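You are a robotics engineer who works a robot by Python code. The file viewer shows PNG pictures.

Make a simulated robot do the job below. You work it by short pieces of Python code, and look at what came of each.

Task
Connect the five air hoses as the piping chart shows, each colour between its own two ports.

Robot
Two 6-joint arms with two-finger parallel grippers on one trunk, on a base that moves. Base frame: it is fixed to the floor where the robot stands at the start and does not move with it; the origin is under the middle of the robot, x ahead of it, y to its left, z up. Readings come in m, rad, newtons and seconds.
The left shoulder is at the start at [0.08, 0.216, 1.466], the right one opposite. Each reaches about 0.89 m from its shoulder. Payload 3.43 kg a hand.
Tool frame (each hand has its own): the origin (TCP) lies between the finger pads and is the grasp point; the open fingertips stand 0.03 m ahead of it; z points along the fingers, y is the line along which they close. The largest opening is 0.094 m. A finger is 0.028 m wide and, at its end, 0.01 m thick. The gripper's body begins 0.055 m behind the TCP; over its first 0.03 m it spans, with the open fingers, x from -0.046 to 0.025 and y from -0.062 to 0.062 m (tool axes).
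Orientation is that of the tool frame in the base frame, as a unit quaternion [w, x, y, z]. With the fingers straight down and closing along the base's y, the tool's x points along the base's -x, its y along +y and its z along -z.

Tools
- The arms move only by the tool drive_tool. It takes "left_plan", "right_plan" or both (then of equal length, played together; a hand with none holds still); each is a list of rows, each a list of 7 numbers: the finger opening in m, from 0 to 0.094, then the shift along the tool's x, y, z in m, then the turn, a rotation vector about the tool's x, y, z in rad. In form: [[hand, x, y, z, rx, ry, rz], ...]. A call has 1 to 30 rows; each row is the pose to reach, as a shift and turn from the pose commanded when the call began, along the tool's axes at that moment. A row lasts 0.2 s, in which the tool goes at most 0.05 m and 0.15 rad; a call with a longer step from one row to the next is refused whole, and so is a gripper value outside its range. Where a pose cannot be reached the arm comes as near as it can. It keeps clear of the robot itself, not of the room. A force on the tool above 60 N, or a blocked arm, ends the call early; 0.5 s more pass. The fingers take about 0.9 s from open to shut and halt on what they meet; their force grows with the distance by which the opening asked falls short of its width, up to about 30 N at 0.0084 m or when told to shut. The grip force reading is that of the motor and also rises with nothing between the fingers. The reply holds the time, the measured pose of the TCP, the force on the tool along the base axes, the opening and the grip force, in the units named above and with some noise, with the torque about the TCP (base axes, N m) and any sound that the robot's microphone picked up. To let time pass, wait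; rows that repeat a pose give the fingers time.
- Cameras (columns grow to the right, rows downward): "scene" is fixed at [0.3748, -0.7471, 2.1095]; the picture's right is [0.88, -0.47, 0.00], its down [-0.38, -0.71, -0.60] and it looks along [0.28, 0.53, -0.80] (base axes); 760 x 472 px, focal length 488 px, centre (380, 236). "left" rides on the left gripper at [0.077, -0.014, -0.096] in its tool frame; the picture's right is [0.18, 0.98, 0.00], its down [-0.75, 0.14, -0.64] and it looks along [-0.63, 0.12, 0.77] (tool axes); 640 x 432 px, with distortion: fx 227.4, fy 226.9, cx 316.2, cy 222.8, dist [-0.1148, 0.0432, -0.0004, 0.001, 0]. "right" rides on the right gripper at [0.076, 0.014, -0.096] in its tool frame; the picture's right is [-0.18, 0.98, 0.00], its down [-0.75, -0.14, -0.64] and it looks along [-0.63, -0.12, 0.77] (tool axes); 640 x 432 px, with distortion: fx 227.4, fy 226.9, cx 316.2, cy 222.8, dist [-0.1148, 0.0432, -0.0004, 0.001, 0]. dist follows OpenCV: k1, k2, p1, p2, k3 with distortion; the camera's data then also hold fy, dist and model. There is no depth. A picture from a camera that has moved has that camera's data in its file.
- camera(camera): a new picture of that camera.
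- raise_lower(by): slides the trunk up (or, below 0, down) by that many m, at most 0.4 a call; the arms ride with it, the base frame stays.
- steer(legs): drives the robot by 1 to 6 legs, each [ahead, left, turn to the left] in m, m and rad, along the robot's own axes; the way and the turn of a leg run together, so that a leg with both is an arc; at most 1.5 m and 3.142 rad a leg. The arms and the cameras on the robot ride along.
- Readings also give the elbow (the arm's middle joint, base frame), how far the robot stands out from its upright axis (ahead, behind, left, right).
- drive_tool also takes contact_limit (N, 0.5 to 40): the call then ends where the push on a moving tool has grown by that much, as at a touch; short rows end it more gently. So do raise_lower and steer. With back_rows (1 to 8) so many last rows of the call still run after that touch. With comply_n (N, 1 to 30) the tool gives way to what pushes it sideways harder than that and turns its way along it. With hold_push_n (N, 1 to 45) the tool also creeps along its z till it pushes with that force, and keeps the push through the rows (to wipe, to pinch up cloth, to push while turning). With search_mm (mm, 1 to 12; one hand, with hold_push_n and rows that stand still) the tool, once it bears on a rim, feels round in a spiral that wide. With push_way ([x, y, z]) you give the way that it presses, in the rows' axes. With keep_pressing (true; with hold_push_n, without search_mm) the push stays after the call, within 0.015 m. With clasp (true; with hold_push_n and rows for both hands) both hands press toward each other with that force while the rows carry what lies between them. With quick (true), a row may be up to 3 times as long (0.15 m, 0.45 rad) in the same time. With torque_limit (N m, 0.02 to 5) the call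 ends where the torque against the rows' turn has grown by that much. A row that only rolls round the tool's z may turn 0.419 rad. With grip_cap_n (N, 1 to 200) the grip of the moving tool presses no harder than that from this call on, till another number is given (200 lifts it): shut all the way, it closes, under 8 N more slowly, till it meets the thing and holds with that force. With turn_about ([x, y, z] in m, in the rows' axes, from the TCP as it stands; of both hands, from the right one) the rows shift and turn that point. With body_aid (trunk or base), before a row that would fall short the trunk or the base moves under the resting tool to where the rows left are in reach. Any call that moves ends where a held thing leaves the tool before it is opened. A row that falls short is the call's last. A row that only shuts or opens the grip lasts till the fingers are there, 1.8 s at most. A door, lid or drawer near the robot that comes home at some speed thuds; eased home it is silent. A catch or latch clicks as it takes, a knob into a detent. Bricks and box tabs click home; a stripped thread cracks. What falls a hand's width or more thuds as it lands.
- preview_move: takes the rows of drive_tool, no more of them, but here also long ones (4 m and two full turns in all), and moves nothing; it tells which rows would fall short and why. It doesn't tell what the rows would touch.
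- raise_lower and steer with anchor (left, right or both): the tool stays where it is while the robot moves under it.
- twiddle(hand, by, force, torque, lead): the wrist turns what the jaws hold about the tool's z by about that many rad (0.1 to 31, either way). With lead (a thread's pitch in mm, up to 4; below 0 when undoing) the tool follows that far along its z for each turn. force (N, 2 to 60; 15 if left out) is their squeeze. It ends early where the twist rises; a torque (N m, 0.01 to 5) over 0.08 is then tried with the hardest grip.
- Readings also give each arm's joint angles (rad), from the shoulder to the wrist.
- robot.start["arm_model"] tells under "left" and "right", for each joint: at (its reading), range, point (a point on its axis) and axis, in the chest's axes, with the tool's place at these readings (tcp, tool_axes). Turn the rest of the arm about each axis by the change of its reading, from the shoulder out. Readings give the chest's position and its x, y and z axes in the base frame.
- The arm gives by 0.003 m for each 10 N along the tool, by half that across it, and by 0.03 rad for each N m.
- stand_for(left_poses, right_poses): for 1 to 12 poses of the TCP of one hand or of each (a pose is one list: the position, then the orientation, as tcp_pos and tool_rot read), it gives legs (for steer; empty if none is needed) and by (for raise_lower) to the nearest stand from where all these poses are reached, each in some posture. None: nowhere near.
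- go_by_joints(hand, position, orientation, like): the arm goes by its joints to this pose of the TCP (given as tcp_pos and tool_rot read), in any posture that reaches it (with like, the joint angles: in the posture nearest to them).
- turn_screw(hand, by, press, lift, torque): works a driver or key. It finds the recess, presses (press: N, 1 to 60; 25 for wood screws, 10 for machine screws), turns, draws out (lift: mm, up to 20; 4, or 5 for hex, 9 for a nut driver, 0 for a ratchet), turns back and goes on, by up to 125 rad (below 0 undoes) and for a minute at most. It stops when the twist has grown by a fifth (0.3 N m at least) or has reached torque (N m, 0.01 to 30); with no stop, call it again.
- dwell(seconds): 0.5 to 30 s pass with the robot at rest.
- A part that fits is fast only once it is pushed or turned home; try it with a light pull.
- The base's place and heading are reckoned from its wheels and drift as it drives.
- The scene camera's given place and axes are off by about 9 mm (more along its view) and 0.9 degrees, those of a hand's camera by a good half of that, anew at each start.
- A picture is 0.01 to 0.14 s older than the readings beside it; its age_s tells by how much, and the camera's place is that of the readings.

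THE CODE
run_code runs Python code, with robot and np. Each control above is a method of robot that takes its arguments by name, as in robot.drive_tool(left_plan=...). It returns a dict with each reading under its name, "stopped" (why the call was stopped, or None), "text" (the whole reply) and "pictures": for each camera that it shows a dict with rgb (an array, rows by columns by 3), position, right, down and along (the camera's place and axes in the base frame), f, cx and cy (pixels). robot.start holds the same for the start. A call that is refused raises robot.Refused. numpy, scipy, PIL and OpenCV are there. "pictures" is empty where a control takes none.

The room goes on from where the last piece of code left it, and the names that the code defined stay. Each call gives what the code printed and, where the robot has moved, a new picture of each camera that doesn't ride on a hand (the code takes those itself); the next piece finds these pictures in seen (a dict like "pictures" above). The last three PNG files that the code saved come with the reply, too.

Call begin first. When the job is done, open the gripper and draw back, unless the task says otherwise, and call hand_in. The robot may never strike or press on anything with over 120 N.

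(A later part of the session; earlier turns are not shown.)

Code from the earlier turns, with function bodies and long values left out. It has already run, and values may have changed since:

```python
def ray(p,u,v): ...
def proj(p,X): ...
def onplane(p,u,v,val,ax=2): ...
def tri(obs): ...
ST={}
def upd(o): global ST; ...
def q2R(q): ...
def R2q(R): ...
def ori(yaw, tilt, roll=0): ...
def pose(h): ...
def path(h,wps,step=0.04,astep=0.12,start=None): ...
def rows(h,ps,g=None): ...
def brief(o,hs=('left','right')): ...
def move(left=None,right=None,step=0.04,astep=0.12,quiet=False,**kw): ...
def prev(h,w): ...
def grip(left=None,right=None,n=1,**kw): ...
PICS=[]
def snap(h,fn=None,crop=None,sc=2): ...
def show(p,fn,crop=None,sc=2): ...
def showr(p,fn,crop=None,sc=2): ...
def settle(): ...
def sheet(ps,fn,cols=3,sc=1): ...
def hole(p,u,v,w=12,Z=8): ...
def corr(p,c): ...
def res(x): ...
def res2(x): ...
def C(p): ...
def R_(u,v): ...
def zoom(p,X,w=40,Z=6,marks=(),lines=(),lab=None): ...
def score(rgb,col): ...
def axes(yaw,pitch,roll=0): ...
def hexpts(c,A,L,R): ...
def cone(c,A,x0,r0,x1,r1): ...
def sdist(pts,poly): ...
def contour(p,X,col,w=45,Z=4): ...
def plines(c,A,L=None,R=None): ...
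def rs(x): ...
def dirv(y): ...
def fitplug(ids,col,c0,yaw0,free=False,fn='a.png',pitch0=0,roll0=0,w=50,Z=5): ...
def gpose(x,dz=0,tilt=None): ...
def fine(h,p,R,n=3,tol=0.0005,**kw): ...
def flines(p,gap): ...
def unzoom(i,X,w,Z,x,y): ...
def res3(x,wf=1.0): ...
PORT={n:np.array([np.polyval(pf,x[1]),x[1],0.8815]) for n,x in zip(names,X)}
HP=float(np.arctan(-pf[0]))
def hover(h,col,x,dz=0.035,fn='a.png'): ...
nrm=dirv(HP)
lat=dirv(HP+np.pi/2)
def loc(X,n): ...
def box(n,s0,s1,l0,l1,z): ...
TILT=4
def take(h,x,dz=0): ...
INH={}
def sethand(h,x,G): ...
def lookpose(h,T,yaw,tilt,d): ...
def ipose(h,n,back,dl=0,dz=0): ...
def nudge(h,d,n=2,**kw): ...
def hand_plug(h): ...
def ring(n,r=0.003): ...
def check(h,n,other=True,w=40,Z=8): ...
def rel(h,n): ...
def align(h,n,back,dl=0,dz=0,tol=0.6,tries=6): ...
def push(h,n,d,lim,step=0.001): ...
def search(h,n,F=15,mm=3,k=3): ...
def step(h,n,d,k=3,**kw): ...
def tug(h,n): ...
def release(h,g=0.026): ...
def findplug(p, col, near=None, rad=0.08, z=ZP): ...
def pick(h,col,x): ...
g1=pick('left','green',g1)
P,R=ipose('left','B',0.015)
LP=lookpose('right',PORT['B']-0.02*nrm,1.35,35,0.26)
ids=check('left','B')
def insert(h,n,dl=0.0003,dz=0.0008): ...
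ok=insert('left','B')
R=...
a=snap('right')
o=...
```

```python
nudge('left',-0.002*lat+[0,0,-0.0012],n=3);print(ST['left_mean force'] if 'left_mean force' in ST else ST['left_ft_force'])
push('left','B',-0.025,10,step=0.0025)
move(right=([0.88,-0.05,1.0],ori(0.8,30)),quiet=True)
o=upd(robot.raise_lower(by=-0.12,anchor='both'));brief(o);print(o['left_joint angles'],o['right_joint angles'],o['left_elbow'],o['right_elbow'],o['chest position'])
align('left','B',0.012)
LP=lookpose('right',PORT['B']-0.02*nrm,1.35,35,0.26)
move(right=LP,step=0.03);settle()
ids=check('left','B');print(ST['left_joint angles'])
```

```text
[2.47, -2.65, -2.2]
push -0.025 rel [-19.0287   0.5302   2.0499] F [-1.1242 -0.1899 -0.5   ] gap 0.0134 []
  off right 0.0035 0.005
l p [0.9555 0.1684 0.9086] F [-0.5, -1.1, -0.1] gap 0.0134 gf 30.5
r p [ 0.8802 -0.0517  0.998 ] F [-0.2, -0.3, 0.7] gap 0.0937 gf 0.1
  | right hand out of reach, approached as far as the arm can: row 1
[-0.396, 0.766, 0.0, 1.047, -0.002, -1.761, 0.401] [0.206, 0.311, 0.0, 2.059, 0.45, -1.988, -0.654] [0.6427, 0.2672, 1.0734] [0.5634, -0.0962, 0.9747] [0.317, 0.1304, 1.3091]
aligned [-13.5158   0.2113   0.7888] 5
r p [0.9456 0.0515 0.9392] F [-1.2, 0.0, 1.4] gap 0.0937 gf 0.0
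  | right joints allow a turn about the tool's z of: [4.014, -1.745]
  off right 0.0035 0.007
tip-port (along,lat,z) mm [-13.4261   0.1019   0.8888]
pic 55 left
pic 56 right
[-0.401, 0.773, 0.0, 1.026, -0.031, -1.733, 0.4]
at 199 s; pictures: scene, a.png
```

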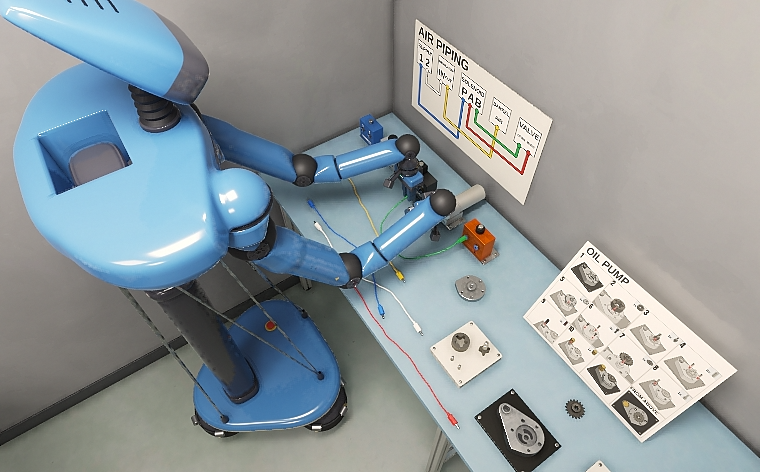

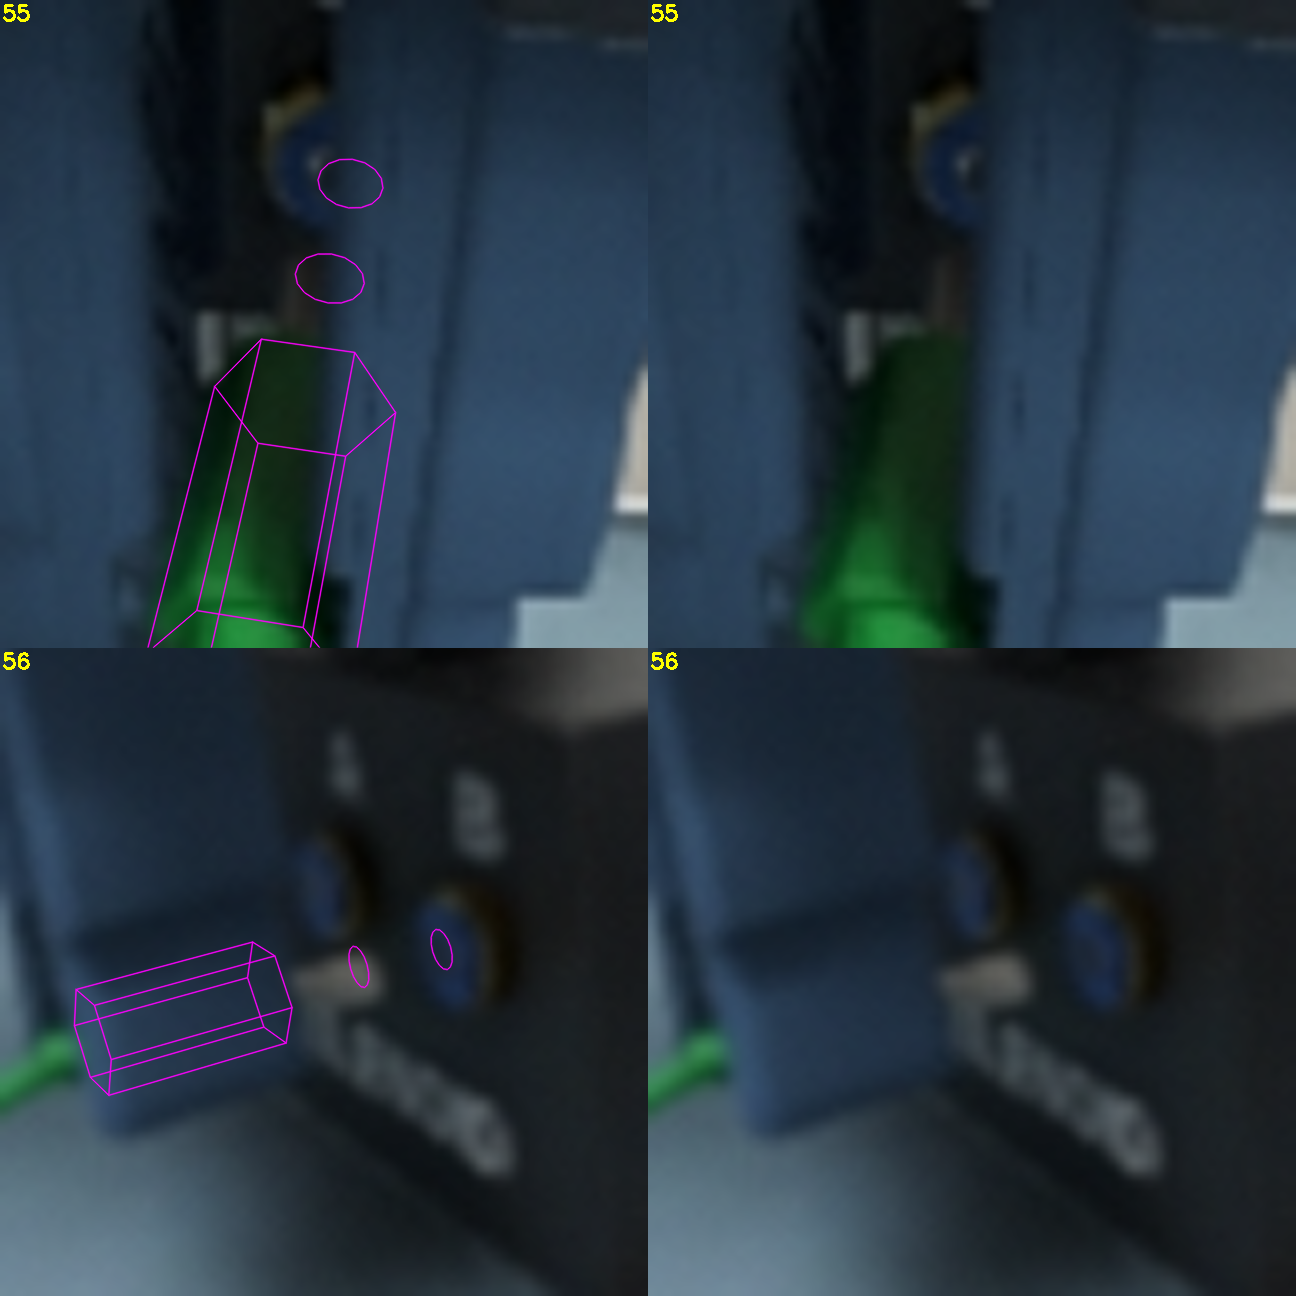

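```python
ok=insert('left','B',dl=0.0,dz=0.001)
if ok and tug('left','B'):
    release('left')
    p,R=pose('left');move(left=(p+[-0.04,0.05,0.0],ori(HP,15)),quiet=True)
a=snap('right');showr(a,'r.png',sc=1.5)
```

```text
aligned [-2.3482 -0.3364  0.6396] 1
search rel [ 6.8961 -0.7446  1.1789] F [-5.2338 -0.0837  1.7   ] gap 0.0134 ['clock: 204.5', 'the left tool went since the first touch: [0.0065, 0.0005, 0.0014]', 'stopped in row 3 (left hand): it sank and bears again, or is held from two sides; the commanded pose is now the measured one']
step 0.002 rel [ 6.8334 -0.8551  1.096 ] F [-8.3876  1.8571  3.98  ] T [0.02, 0.07, 0.03] gap 0.0134 []
step 0.002 rel [ 6.784  -0.8093  1.0068] F [-11.7821   1.0684   2.31  ] T [0.02, 0.2, 0.07] gap 0.0134 []
step 0.002 rel [ 6.9703 -0.8802  0.9874] F [-16.1951   1.054    3.23  ] T [0.04, 0.26, 0.08] gap 0.0134 []
step 0.002 rel [ 7.8414 -0.0532  0.5689] F [-20.3437   2.792    5.47  ] T [0.09, 0.3, 0.12] gap 0.0134 []
step 0.002 rel [12.0281 -1.5301  0.3912] F [-19.2651   2.7252   3.85  ] T [0.05, 0.24, 0.05] gap 0.0134 ['heard: snap']
step 0.001 rel [12.3791 -1.5627  0.3527] F [-17.4982   1.7962   3.39  ] T [0.01, 0.23, 0.03] gap 0.0134 []
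SNAP
step -0.003 rel [12.3394 -1.5087  0.3105] F [-12.5593   1.1354   2.9   ] T [0.01, 0.11, 0.05] gap 0.0134 []
step -0.003 rel [12.3973 -1.4937  0.4167] F [-4.7675  0.3624  2.81  ] T [0.01, -0.01, 0.0] gap 0.0134 []
step -0.0012 rel [12.3973 -1.4937  0.3167] F [-4.3566  0.4523  2.07  ] T [-0.01, -0.03, 0.02] gap 0.0134 []
step -0.0012 rel [11.9928 -0.6062 -0.159 ] F [-1.6307  1.0863  2.19  ] T [0.02, -0.08, -0.02] gap 0.0134 []
step -0.0012 rel [11.9446 -0.5991 -0.0965] F [2.1863 0.9689 1.1   ] T [0.05, -0.18, 0.0] gap 0.0134 []
step -0.0012 rel [11.9848 -0.5774 -0.1336] F [5.177  1.5364 0.18  ] T [0.04, -0.2, 0.01] gap 0.0134 []
step 0.0015 rel [11.9359 -0.5228 -0.0923] F [3.0714 1.5845 1.1   ] T [0.03, -0.17, 0.03] gap 0.0134 []
HOLDS
l p [0.9875 0.1678 0.907 ] F [-0.2, 0.6, 0.5] gap 0.0259 gf 0.1
  | left joints allow a turn about the tool's z of: [3.316, -2.618]
  off left 0.0046 0.001
pic 57 right
at 217 s; pictures: scene, r.png
```

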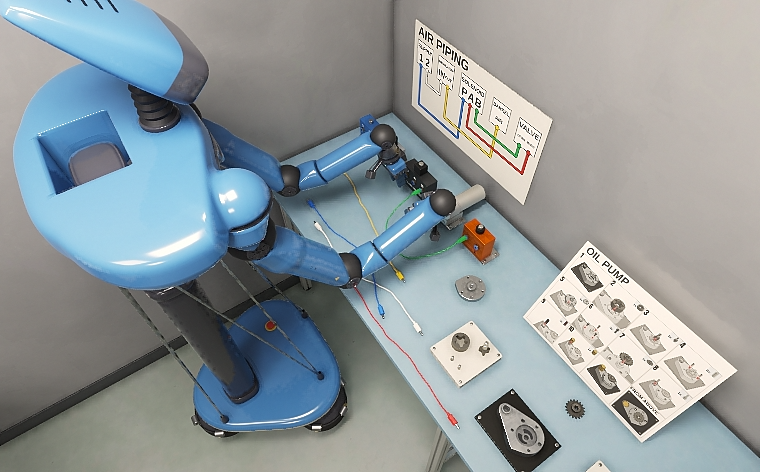

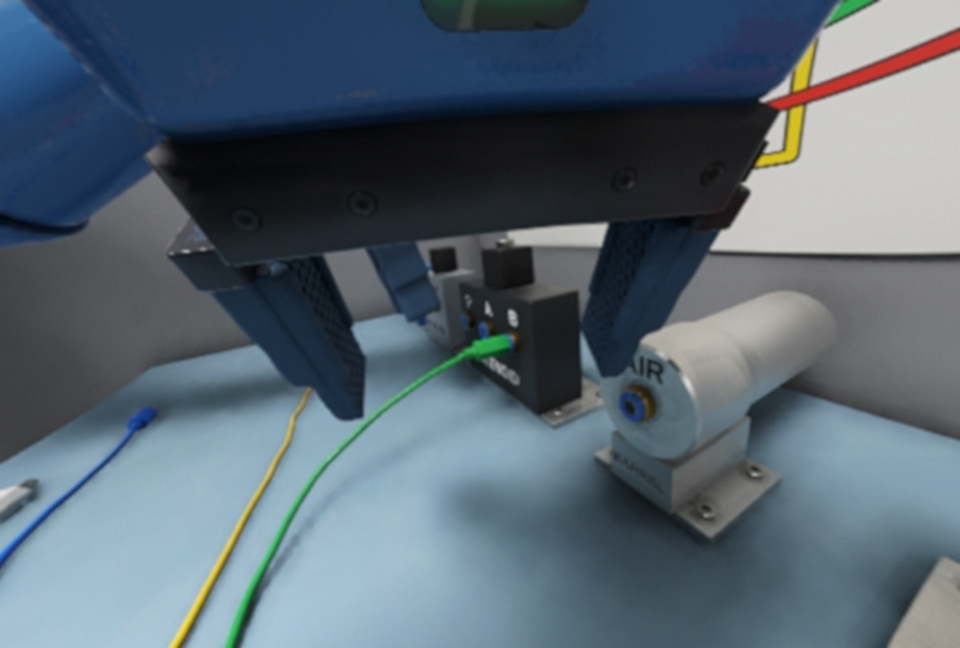

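```python
def ik(h,p,R,cz):
    ch=np.array(ST['chest position']);sh=ch+0.0797*dirv(0.0885)+(1 if h=='left' else -1)*0.2156*dirv(0.0885+np.pi/2);sh[2]=cz
    w=p-0.205*R[:,2];d=w-sh;hh=np.hypot(d[0],d[1]);D=np.linalg.norm(d);a,b=0.3643,0.3197
    if D>a+b: return None
    al=np.arctan2(hh,-d[2])-np.arccos((a*a+D*D-b*b)/(2*a*D));q2=al-0.102
    e=np.array([a*np.sin(al),-a*np.cos(al)]);ph=np.arctan2(d[2]-e[1],hh-e[0])+0.116
    q4=ph+np.pi/2-q2;f=np.r_[d[:2]/hh*np.cos(ph),np.sin(ph)]
    return np.round([q2,q4,np.arccos(f@R[:,2]),cz+e[1]],2)
print(ik('left',*pose('left'),ST['chest position'][2]),ST['left_joint angles'])
INH['right']=INH['left']
for cz in (1.30,1.34,1.38,1.42,1.46,1.50):
    print(cz)
    for h,n in (('left','S1'),('left','OUT'),('left','P'),('left','A'),('right','A'),('right','AIR'),('right','SHUT')):
        P,R=ipose(h,n,-0.02);print('   ',h,n,ik(h,P,R,cz),ik(h,P-0.08*nrm+[0,0,0.02],R,cz))
    print('  pick',[ik('left',np.array([x,0.35,0.89]),ori(1.57,4),cz) for x in (0.66,0.75,0.83)],[ik('right',np.array([x,-0.1,0.89]),ori(-1.57,4),cz) for x in (0.66,0.75,0.83)])
```

```text
[0.59 1.46 1.8  1.03] [-0.347, 0.583, 0.0, 1.456, -0.093, -1.792, 0.326]
1.3
    left S1 [0.77 1.06 1.76 1.07] [0.55 1.52 2.   1.01]
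    left OUT [0.73 1.13 1.79 1.05] [0.52 1.58 2.03 1.  ]
    left P [0.79 1.01 1.74 1.07] [0.57 1.49 1.99 1.01]
    left A [0.84 0.92 1.69 1.09] [0.61 1.42 1.96 1.02]
    right A [0.92 0.77 1.63 1.11] [0.66 1.33 1.92 1.04]
    right AIR [0.75 1.09 1.77 1.06] [0.53 1.55 2.02 1.01]
    right SHUT [0.76 1.07 1.76 1.06] [0.54 1.53 2.01 1.01]
  pick [array([-0.09,  2.29,  2.21,  0.94]), array([0.15, 2.02, 2.17, 0.95]), array([0.35, 1.74, 2.08, 0.97])] [array([-0.2 ,  2.4 ,  2.2 ,  0.94]), array([0.05, 2.14, 2.19, 0.94]), array([0.25, 1.88, 2.13, 0.96])]
1.34
    left S1 [0.76 0.96 1.65 1.1 ] [0.51 1.45 1.9  1.04]
    left OUT [0.71 1.04 1.68 1.09] [0.48 1.51 1.92 1.03]
    left P [0.78 0.91 1.62 1.11] [0.53 1.42 1.88 1.05]
    left A [0.84 0.8  1.57 1.13] [0.57 1.35 1.86 1.06]
    right A [0.93 0.61 1.48 1.15] [0.63 1.25 1.82 1.07]
    right AIR [0.74 1.   1.66 1.1 ] [0.49 1.48 1.91 1.04]
    right SHUT [0.75 0.97 1.65 1.1 ] [0.5  1.47 1.9  1.04]
  pick [array([-0.14,  2.21,  2.07,  0.98]), array([0.1 , 1.94, 2.04, 0.98]), array([0.31, 1.66, 1.97, 1.01])] [array([-0.25,  2.3 ,  2.05,  0.98]), array([-0.  ,  2.06,  2.06,  0.98]), array([0.21, 1.8 , 2.01, 0.99])]
1.38
    left S1 [0.76 0.82 1.51 1.14] [0.49 1.37 1.79 1.08]
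    left OUT [0.71 0.92 1.56 1.13] [0.45 1.43 1.81 1.07]
    left P [0.8  0.76 1.49 1.15] [0.51 1.33 1.77 1.08]
    left A [0.87 0.61 1.42 1.17] [0.55 1.26 1.75 1.09]
    right A None [0.61 1.16 1.71 1.1 ]
    right AIR [0.74 0.86 1.53 1.14] [0.47 1.4  1.8  1.07]
    right SHUT [0.75 0.83 1.52 1.14] [0.48 1.38 1.79 1.08]
  pick [array([-0.18,  2.11,  1.94,  1.02]), array([0.07, 1.85, 1.92, 1.02]), array([0.28, 1.57, 1.85, 1.04])] [array([-0.29,  2.2 ,  1.91,  1.02]), array([-0.03,  1.97,  1.93,  1.02]), array([0.18, 1.71, 1.89, 1.03])]
1.42
    left S1 [0.81 0.61 1.35 1.2 ] [0.47 1.26 1.67 1.11]
    left OUT [0.74 0.74 1.41 1.18] [0.43 1.33 1.69 1.11]
    left P [0.86 0.51 1.3  1.21] [0.5  1.22 1.66 1.12]
    left A None [0.54 1.15 1.63 1.13]
    right A None [0.61 1.04 1.58 1.14]
    right AIR [0.77 0.67 1.38 1.19] [0.45 1.3  1.68 1.11]
    right SHUT [0.79 0.63 1.36 1.19] [0.46 1.28 1.67 1.11]
  pick [array([-0.2 ,  2.  ,  1.81,  1.06]), array([0.05, 1.75, 1.8 , 1.06]), array([0.27, 1.46, 1.73, 1.08])] [array([-0.31,  2.09,  1.78,  1.06]), array([-0.06,  1.86,  1.8 ,  1.06]), array([0.16, 1.6 , 1.77, 1.07])]
1.46
    left S1 None [0.47 1.14 1.54 1.15]
    left OUT [0.83 0.42 1.19 1.24] [0.43 1.21 1.57 1.15]
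    left P None [0.5  1.09 1.53 1.16]
    left A None [0.55 1.01 1.49 1.17]
    right A None [0.62 0.88 1.44 1.19]
    right AIR None [0.45 1.17 1.56 1.15]
    right SHUT None [0.47 1.15 1.55 1.15]
  pick [array([-0.2 ,  1.88,  1.68,  1.1 ]), array([0.04, 1.63, 1.67, 1.1 ]), array([0.28, 1.33, 1.61, 1.12])] [array([-0.31,  1.97,  1.66,  1.1 ]), array([-0.06,  1.74,  1.68,  1.1 ]), array([0.16, 1.48, 1.64, 1.11])]
1.5
    left S1 None [0.5  0.97 1.4  1.2 ]
    left OUT None [0.45 1.06 1.43 1.19]
    left P None [0.53 0.92 1.38 1.21]
    left A None [0.59 0.82 1.34 1.22]
    right A None [0.68 0.65 1.27 1.24]
    right AIR None [0.47 1.02 1.42 1.19]
    right SHUT None [0.49 0.99 1.41 1.2 ]
  pick [array([-0.2 ,  1.75,  1.56,  1.14]), array([0.05, 1.49, 1.55, 1.14]), array([0.29, 1.17, 1.47, 1.16])] [array([-0.3 ,  1.83,  1.53,  1.14]), array([-0.05,  1.61,  1.55,  1.14]), array([0.17, 1.34, 1.51, 1.15])]
at 217 s; pictures: none, as the robot has not moved
```

```python
def trunk(z,anchor=None):
    kw={'anchor':anchor} if anchor else {}
    o=upd(robot.raise_lower(by=float(z-ST['chest position'][2]),**kw));print('chest',o['chest position'],o['stopped'])
trunk(1.375)
move(right=[([0.88,-0.03,0.96],ori(0.3,20)),([0.80,-0.03,0.91],ori(-1.5,TILT))],left=[([0.86,0.36,0.95],ori(0.8,15)),([0.835,0.43,0.905],ori(1.6,TILT))],quiet=True)
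grip(left=0.032,right=0.032);settle()
a=snap('left');b=snap('right');showr(a,'l.png',sc=1.5);showr(b,'r.png',sc=1.5)
y1=findplug(a,'yellow',[0.835,0.45]);y2=findplug(b,'yellow',[0.80,-0.06])
```

```text
chest [0.3175, 0.128, 1.3727] None
l p [0.8358 0.4283 0.9058] F [-0.8, 0.2, -0.4] gap 0.0313 gf 0.1
r p [ 0.7993 -0.0302  0.9129] F [-0.6, -0.6, 0.6] gap 0.0319 gf 0.0
  | left joints allow a turn about the tool's z of: [4.363, -1.571] | right joints allow a turn about the tool's z of: [1.222, -4.538]
pic 58 left
pic 59 right
[(array([0.8341, 0.4335, 0.8265, 1.6413]), 1880)]
[(array([ 0.7977, -0.0609,  0.8265, -1.5481]), 1732)]
at 225 s; pictures: scene, l.png, r.png
```

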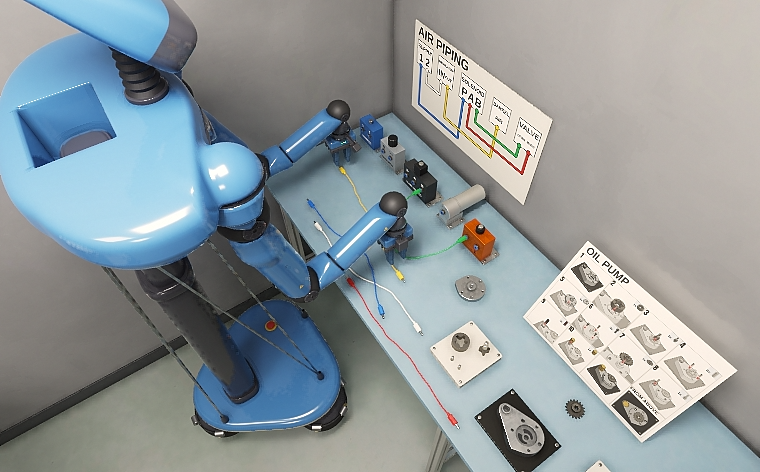

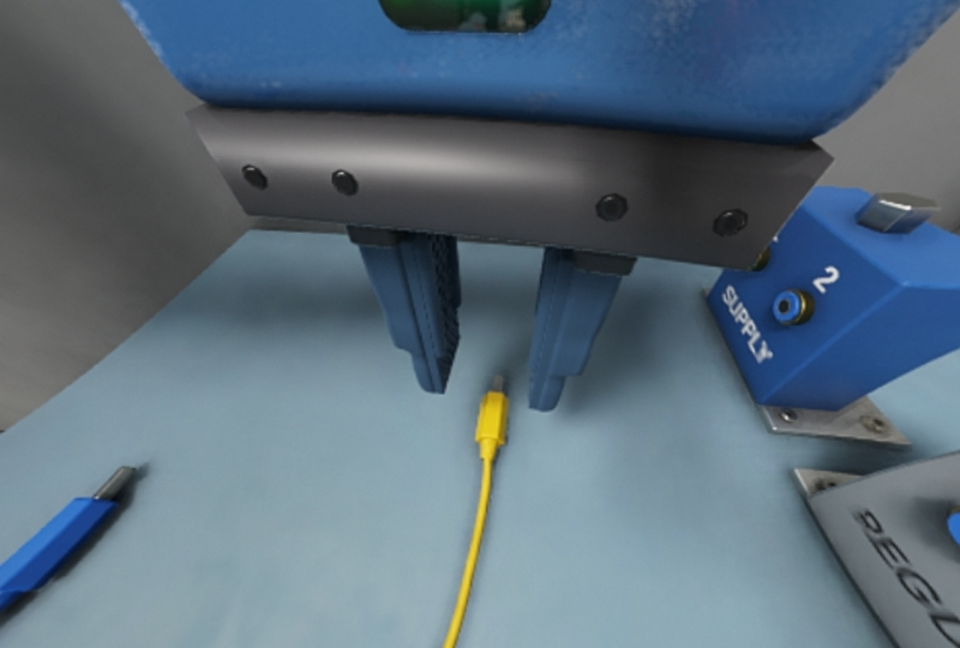

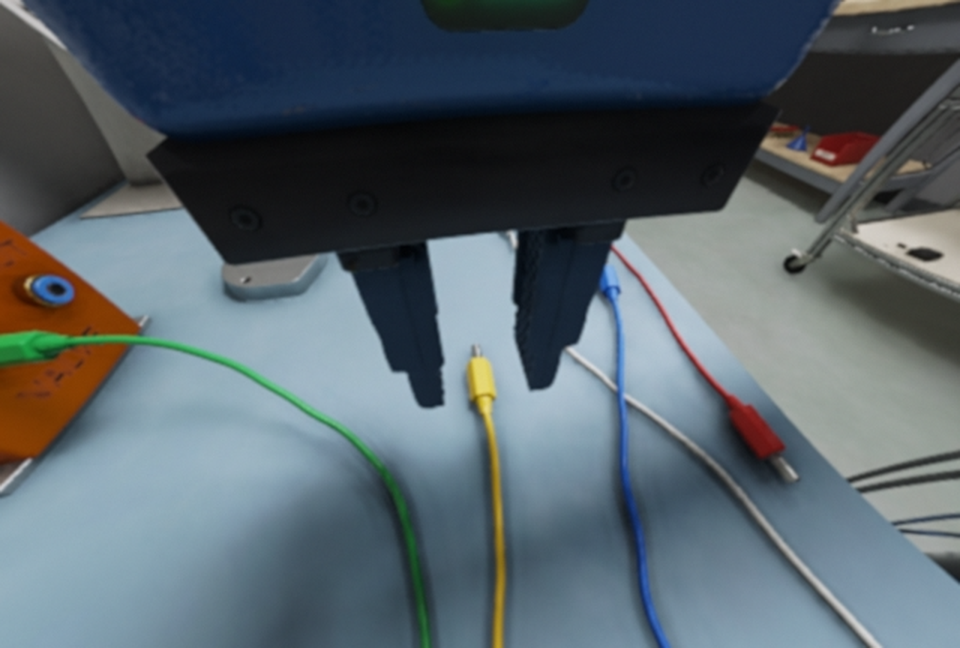

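```python
y2=fitplug([b['id']],'yellow',y2[:3],y2[3],fn=None)
y2=pick('right','yellow',y2)
P,R=ipose('right','AIR',0.015)
move(right=[([0.82,-0.04,0.92],ori(-1.1,4)),([0.90,0.03,0.925],R),(P-0.02*nrm,R)],step=0.02,astep=0.1)
align('right','AIR',0.012,tries=2)
ids=check('right','AIR',other=False);showr(PICS[ids[0]],'r.png',sc=1.5);print(ST['right_joint angles'])
```

```text
plug yellow [ 0.7976 -0.0598  0.8265 -1.5459  0.      0.3335] inl 104 / 210
pic 60 right
plug yellow [ 0.7977 -0.0608  0.8265 -1.5497  0.      0.2176] inl 135 / 204
fine right [ 0.799  -0.0546  0.8564] err [1.4221 0.1796 0.9   ] [ 0.0005  0.0021 -0.0014] F [0.3, -0.8, -0.3]
touch [ 0.7975 -0.0552  0.8503] want [ 0.7976 -0.0548  0.8505] True
r p [ 0.7979 -0.0551  0.8504] F [0.2, 0.7, 1.3] gap 0.0136 gf 30.4
  | right joints allow a turn about the tool's z of: [1.222, -4.538]
held [ 0.7977 -0.0551  0.8504] [0.45, -0.08, 0.89] 0.0136
inhand [-0.004   0.      0.0242] [-0.9976  0.      0.0692] 3.9680569856492025
r p [ 0.7965 -0.0561  0.8825] F [0.2, 0.5, -0.4] gap 0.0136 gf 30.0
  | right joints allow a turn about the tool's z of: [1.396, -4.538]
r p [0.9502 0.0475 0.9029] F [-0.2, -0.6, -0.2] gap 0.0136 gf 30.2
  | right joints allow a turn about the tool's z of: [2.793, -3.142]
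aligned [-10.6978  -0.1404  -0.7993] 1
tip-port (along,lat,z) mm [-10.6978  -0.1404  -0.7993]
pic 61 right
[-0.14, 0.607, 0.0, 1.121, -0.005, -1.651, 0.129]
at 240 s; pictures: scene, b.png, a.png, r.png
```

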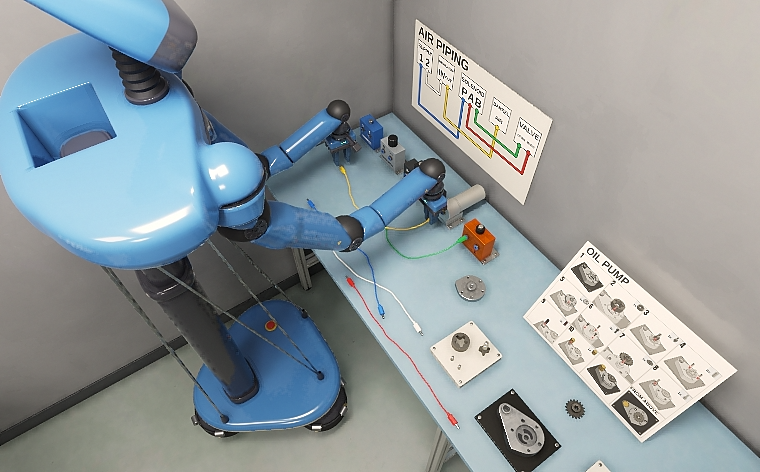

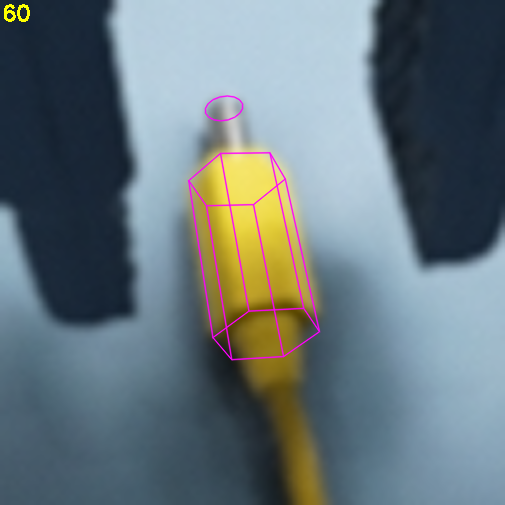

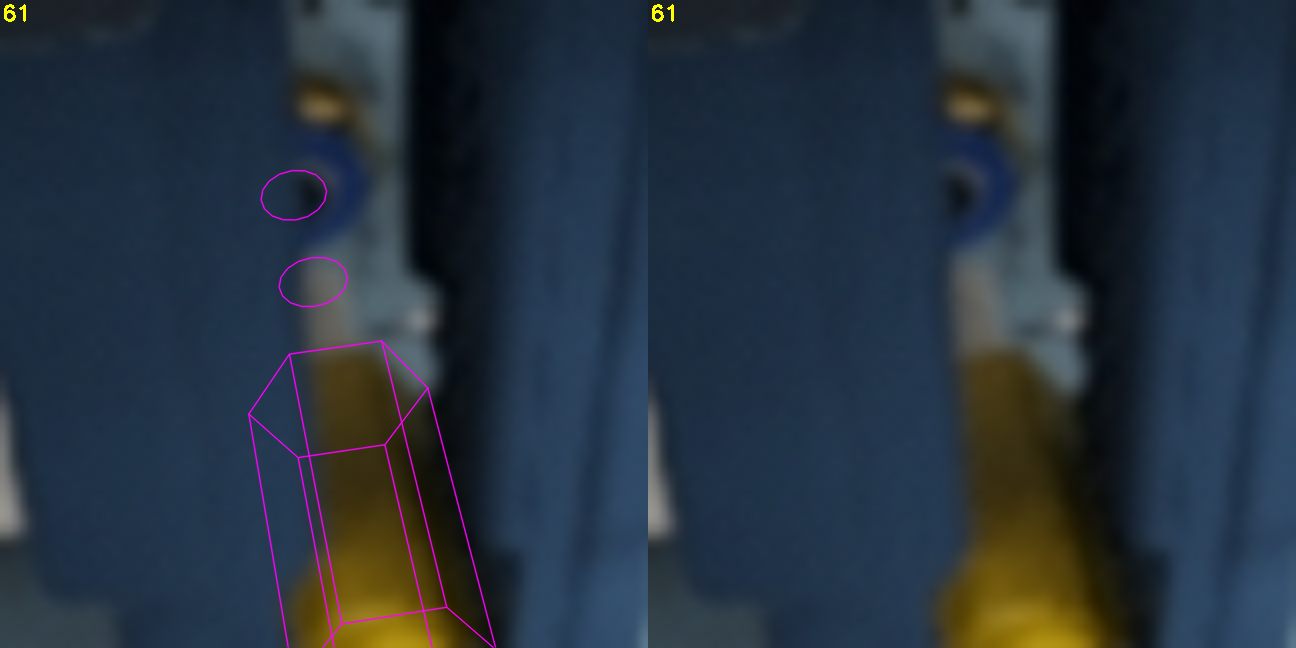

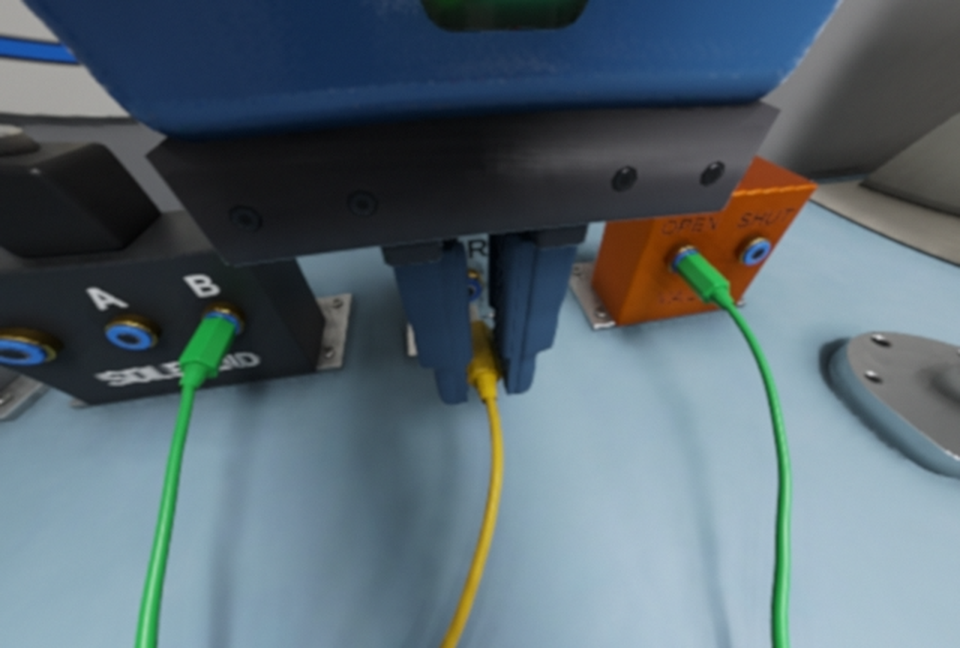

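```python
ok=insert('right','AIR',dl=0.0003,dz=0.0008)
if ok and tug('right','AIR'):
    release('right')
    p,R=pose('right');move(right=(p+[-0.06,-0.03,0.01],ori(HP,15)),quiet=True)
    b=snap('right');showr(b,'r.png',sc=1.5)
a=snap('left');showr(a,'l.png',sc=1.5);y1=findplug(a,'yellow',y1)
```

```text
aligned [-4.2106  0.2768  1.4254] 0
search rel [ 8.155  -0.1968  1.5949] F [-4.4468 -1.2672  1.9   ] gap 0.0136 ['clock: 245.0', 'the right tool went since the first touch: [0.0058, 0.0008, 0.001]', 'stopped in row 3 (right hand): it sank and bears again, or is held from two sides; the commanded pose is now the measured one']
step 0.002 rel [ 8.1532 -0.2021  1.5688] F [-8.5154 -0.14    3.48  ] T [-0.02, 0.06, 0.0] gap 0.0136 []
step 0.002 rel [ 8.2477 -0.2688  1.5408] F [-12.0078  -0.3965   3.46  ] T [-0.05, 0.12, -0.01] gap 0.0136 []
step 0.002 rel [ 8.7839 -0.3166  0.555 ] F [-15.8162  -1.104    4.29  ] T [-0.07, 0.24, -0.04] gap 0.0136 []
step 0.002 rel [11.4617 -0.2861 -0.6592] F [-14.7935  -0.9241   3.74  ] T [-0.06, 0.21, -0.04] gap 0.0136 ['heard: snap']
step 0.001 rel [12.0785 -0.1463  0.2408] F [-14.0052  -1.1832   4.12  ] T [-0.05, 0.22, -0.05] gap 0.0136 []
SNAP
step -0.003 rel [12.1295 -0.1486  0.2036] F [-9.7872 -1.2097  3.04  ] T [-0.09, 0.13, 0.02] gap 0.0136 []
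step -0.003 rel [12.082  -0.1981  0.293 ] F [-2.4048 -0.2337 -0.04  ] T [-0.02, 0.04, 0.0] gap 0.0136 []
step -0.0012 rel [12.1861 -0.0889  0.3213] F [ 1.1093 -1.0748  0.56  ] T [-0.03, -0.06, 0.0] gap 0.0136 []
step -0.0012 rel [12.0848 -0.1248  0.2459] F [ 3.4627 -1.258   2.12  ] T [-0.02, -0.17, -0.01] gap 0.0136 []
step -0.0012 rel [12.2466 -0.549   0.2759] F [ 6.3888 -0.8348  1.56  ] T [-0.03, -0.22, 0.0] gap 0.0136 []
step 0.0015 rel [12.2969 -0.4938  0.3118] F [ 4.7032 -0.8083  2.26  ] T [0.02, -0.23, -0.01] gap 0.0136 []
HOLDS
r p [1.0001 0.0531 0.9079] F [-0.7, -0.7, -0.6] gap 0.0255 gf 0.1
  | right joints allow a turn about the tool's z of: [2.793, -3.142]
  off right 0.0031 0.012
pic 62 right
pic 63 left
[(array([0.8355, 0.435 , 0.8265, 1.5513]), 1848)]
at 257 s; pictures: scene, r.png, l.png
```

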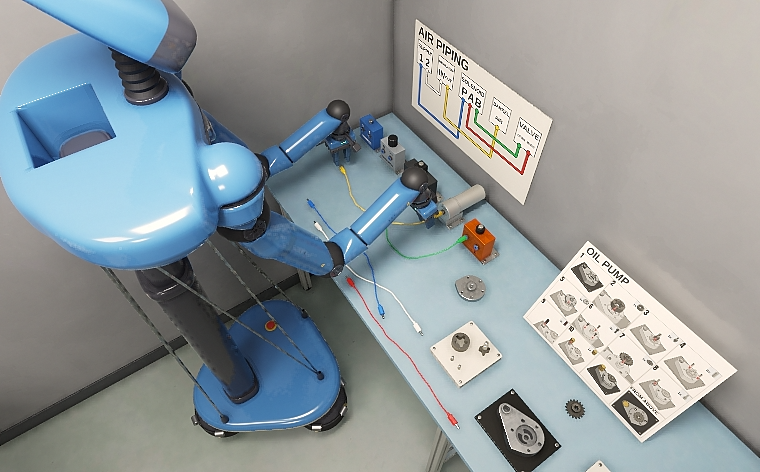

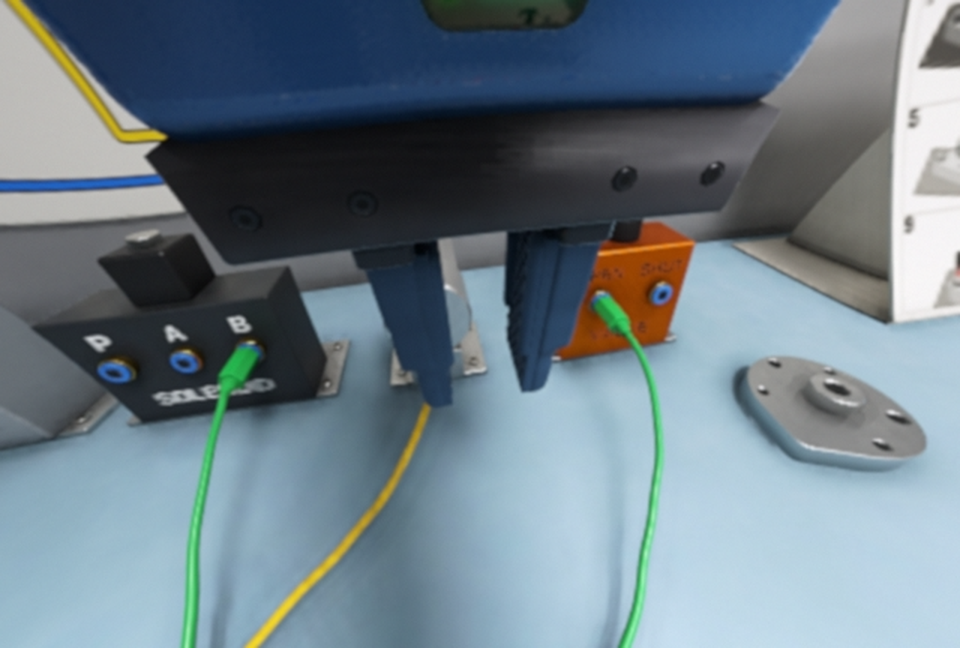

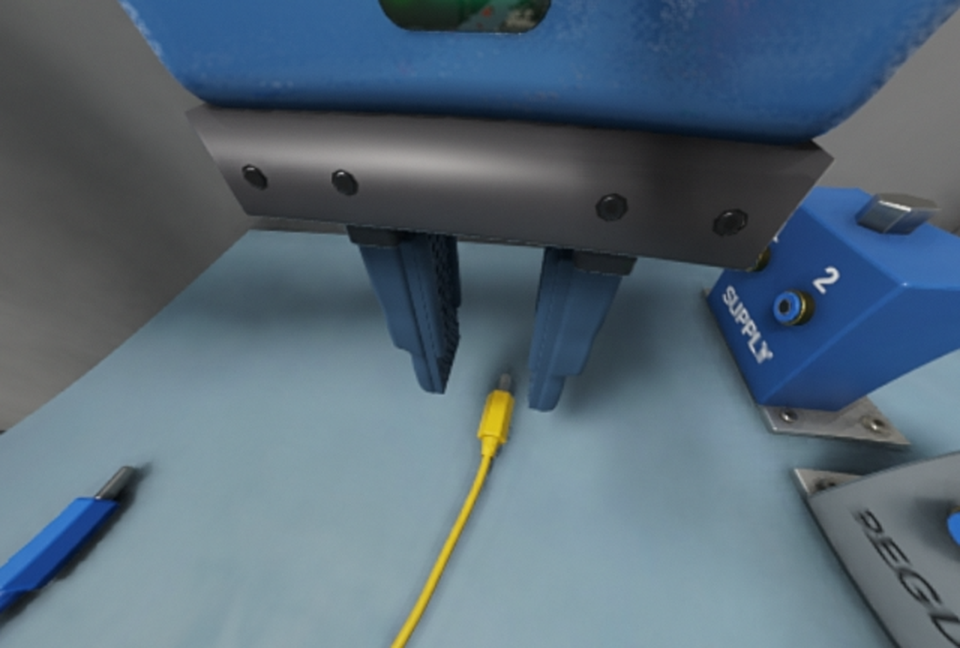

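```python
y1=fitplug([a['id']],'yellow',y1[:3],y1[3],fn=None)
y1=pick('left','yellow',y1)
P,R=ipose('left','OUT',0.015)
move(left=[([0.86,0.39,0.905],ori(0.8,4)),([0.90,0.355,0.905],R),(P-0.02*nrm,R)],step=0.02,astep=0.1)
align('left','OUT',0.012,tries=2)
ids=check('left','OUT',other=False);showr(PICS[ids[0]],'l.png',sc=1.5);print(ST['left_joint angles'])
```

```text
plug yellow [0.8356 0.4348 0.8265 1.5495 0.     0.232 ] inl 141 / 203
pic 64 left
plug yellow [0.8365 0.4359 0.8265 1.5573 0.     0.0599] inl 153 / 208
fine left [0.8359 0.4312 0.8563] err [-0.4922  1.3048  0.8   ] [ 0.008  -0.0009 -0.0021] F [0.5, -0.5, 0.2]
touch [0.8372 0.4299 0.8518] want [0.8364 0.4299 0.8505] True
l p [0.8377 0.4298 0.8518] F [-0.1, -0.5, 0.7] gap 0.0136 gf 30.1
  | left joints allow a turn about the tool's z of: [4.363, -1.571]
held [0.8375 0.4298 0.8518] [0.09, 0.02, 1.12] 0.0136
inhand [-0.0043  0.      0.0257] [-0.9975  0.      0.0706] 4.050682875205577
l p [0.8366 0.4311 0.879 ] F [-0.2, 0.7, -0.3] gap 0.0136 gf 29.9
  | left joints allow a turn about the tool's z of: [4.363, -1.571]
  off left 0.0032 0.002
l p [0.9197 0.3489 0.9079] F [0.9, -0.4, 0.3] gap 0.0136 gf 29.2
  | left joints allow a turn about the tool's z of: [2.967, -2.793]
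aligned [-11.543   -0.2646   0.572 ] 1
tip-port (along,lat,z) mm [-11.543   -0.2646   0.572 ]
pic 65 left
[-0.089, 0.588, 0.0, 1.159, -0.005, -1.674, 0.099]
at 271 s; pictures: scene, b.png, a.png, l.png
```

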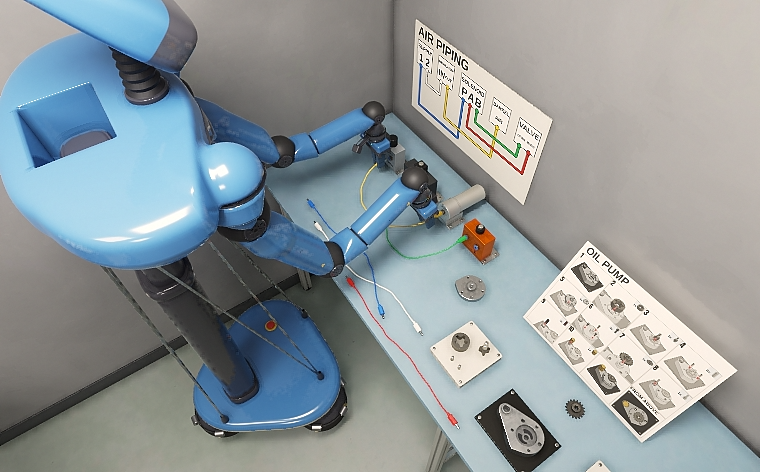

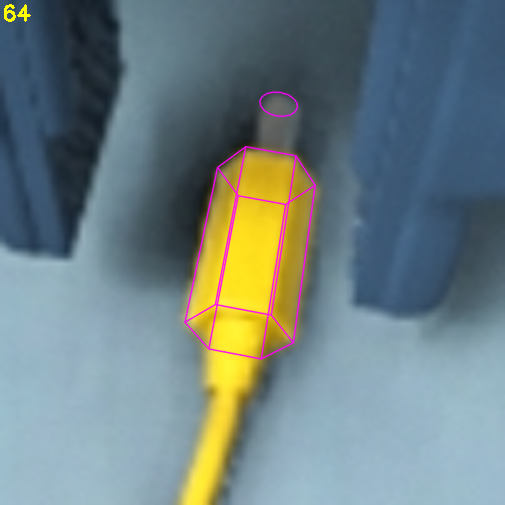

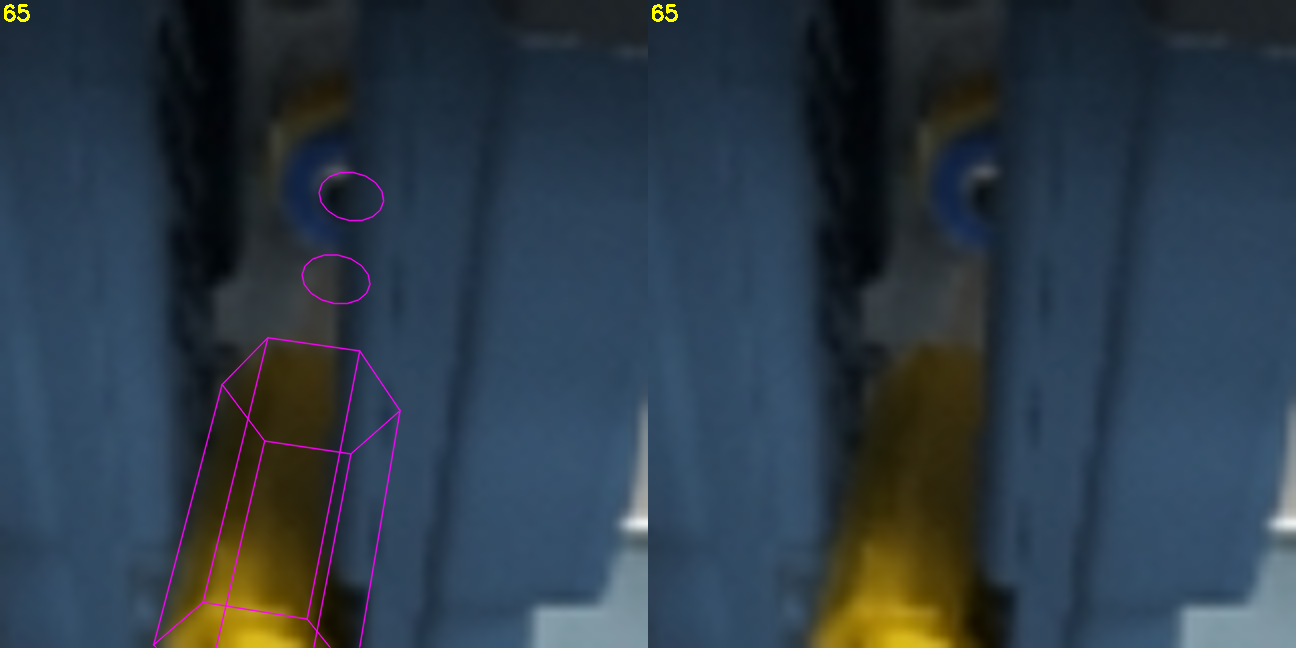

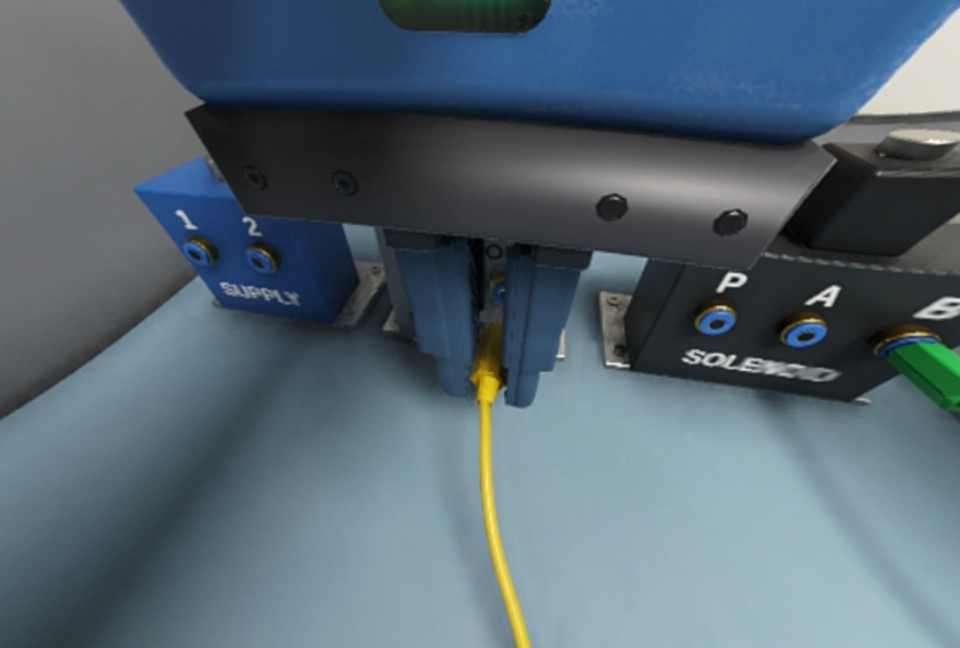

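```python
ok=insert('left','OUT',dl=0.0,dz=0.0002)
if ok and tug('left','OUT'):
    release('left')
    p,R=pose('left');move(left=(p+[-0.06,0.03,0.01],ori(HP,15)),quiet=True)
    a=snap('left');showr(a,'l.png',sc=1.5)
    trunk(1.42)
    move(left=[([0.80,0.36,0.96],ori(0.8,10)),([0.68,0.31,0.92],ori(1.7,TILT))],right=[([0.82,-0.06,0.97],ori(-0.6,10)),([0.72,-0.10,0.92],ori(-1.7,TILT))],quiet=True)
    grip(left=0.032,right=0.032);settle()
    a=snap('left');b=snap('right');showr(a,'a.png',sc=1.5);showr(b,'r.png',sc=1.5)
```

```text
aligned [-2.7452 -0.6662 -0.0959] 2
search rel [ 9.0189 -2.9408 -0.3508] F [-5.7018  0.2642  2.8   ] gap 0.0136 ['clock: 277.5', 'the left tool went since the first touch: [0.0062, 0.0008, 0.0014]', 'stopped in row 3 (left hand): it sank and bears again, or is held from two sides; the commanded pose is now the measured one']
step 0.002 rel [ 9.113  -2.9    -0.2747] F [-7.975 -0.264  2.89 ] T [0.0, 0.09, 0.01] gap 0.0136 []
step 0.002 rel [ 9.046  -3.0182 -0.3667] F [-12.4219  -0.2147   3.4   ] T [0.01, 0.2, 0.02] gap 0.0136 []
step 0.002 rel [ 9.9102  0.7396 -0.9667] F [-15.6531   0.2365   4.26  ] T [-0.04, 0.25, -0.02] gap 0.0136 []
step 0.002 rel [13.2365 -0.7483 -1.0065] F [-13.5366   0.1973   5.21  ] T [-0.03, 0.13, 0.06] gap 0.0136 ['heard: snap']
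step 0.001 rel [13.3811 -0.7651 -1.0695] F [-13.3937   0.6253   4.19  ] T [-0.01, 0.19, 0.04] gap 0.0136 []
SNAP
step -0.003 rel [13.3925 -0.7691 -1.0407] F [-9.5152  0.8234  3.28  ] T [0.01, 0.11, 0.08] gap 0.0136 []
step -0.003 rel [13.3994 -0.8607 -0.9873] F [-4.8027  0.8181  4.22  ] T [0.02, 0.01, 0.07] gap 0.0136 []
step -0.0012 rel [13.4664 -0.6468 -0.9209] F [-1.6261  0.2216  2.56  ] T [-0.02, 0.03, 0.0] gap 0.0136 []
step -0.0012 rel [13.407  -0.8567 -0.96  ] F [1.4928 0.9674 2.82  ] T [0.03, -0.18, 0.04] gap 0.0136 []
step -0.0012 rel [13.4181 -0.6722 -0.9295] F [5.0636 1.5075 2.43  ] T [0.02, -0.16, 0.06] gap 0.0136 []
step 0.0015 rel [13.4171 -0.7986 -0.9294] F [3.8326 0.3433 2.38  ] T [0.04, -0.19, 0.06] gap 0.0136 []
HOLDS
l p [0.9686 0.3543 0.9064] F [0.7, -0.3, 0.3] gap 0.0258 gf 0.0
  | left joints allow a turn about the tool's z of: [2.967, -2.793]
pic 66 left
chest [0.318, 0.1289, 1.4191] None
l p [0.6821 0.3085 0.9191] F [0.5, 0.2, -0.5] gap 0.0316 gf 0.1
r p [ 0.723  -0.0991  0.9205] F [-0.5, 0.4, 0.0] gap 0.0314 gf 0.1
  | left joints allow a turn about the tool's z of: [4.712, -1.047] | right joints allow a turn about the tool's z of: [1.222, -4.538]
pic 67 left
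pic 68 right
at 297 s; pictures: scene, l.png, a.png, r.png
```

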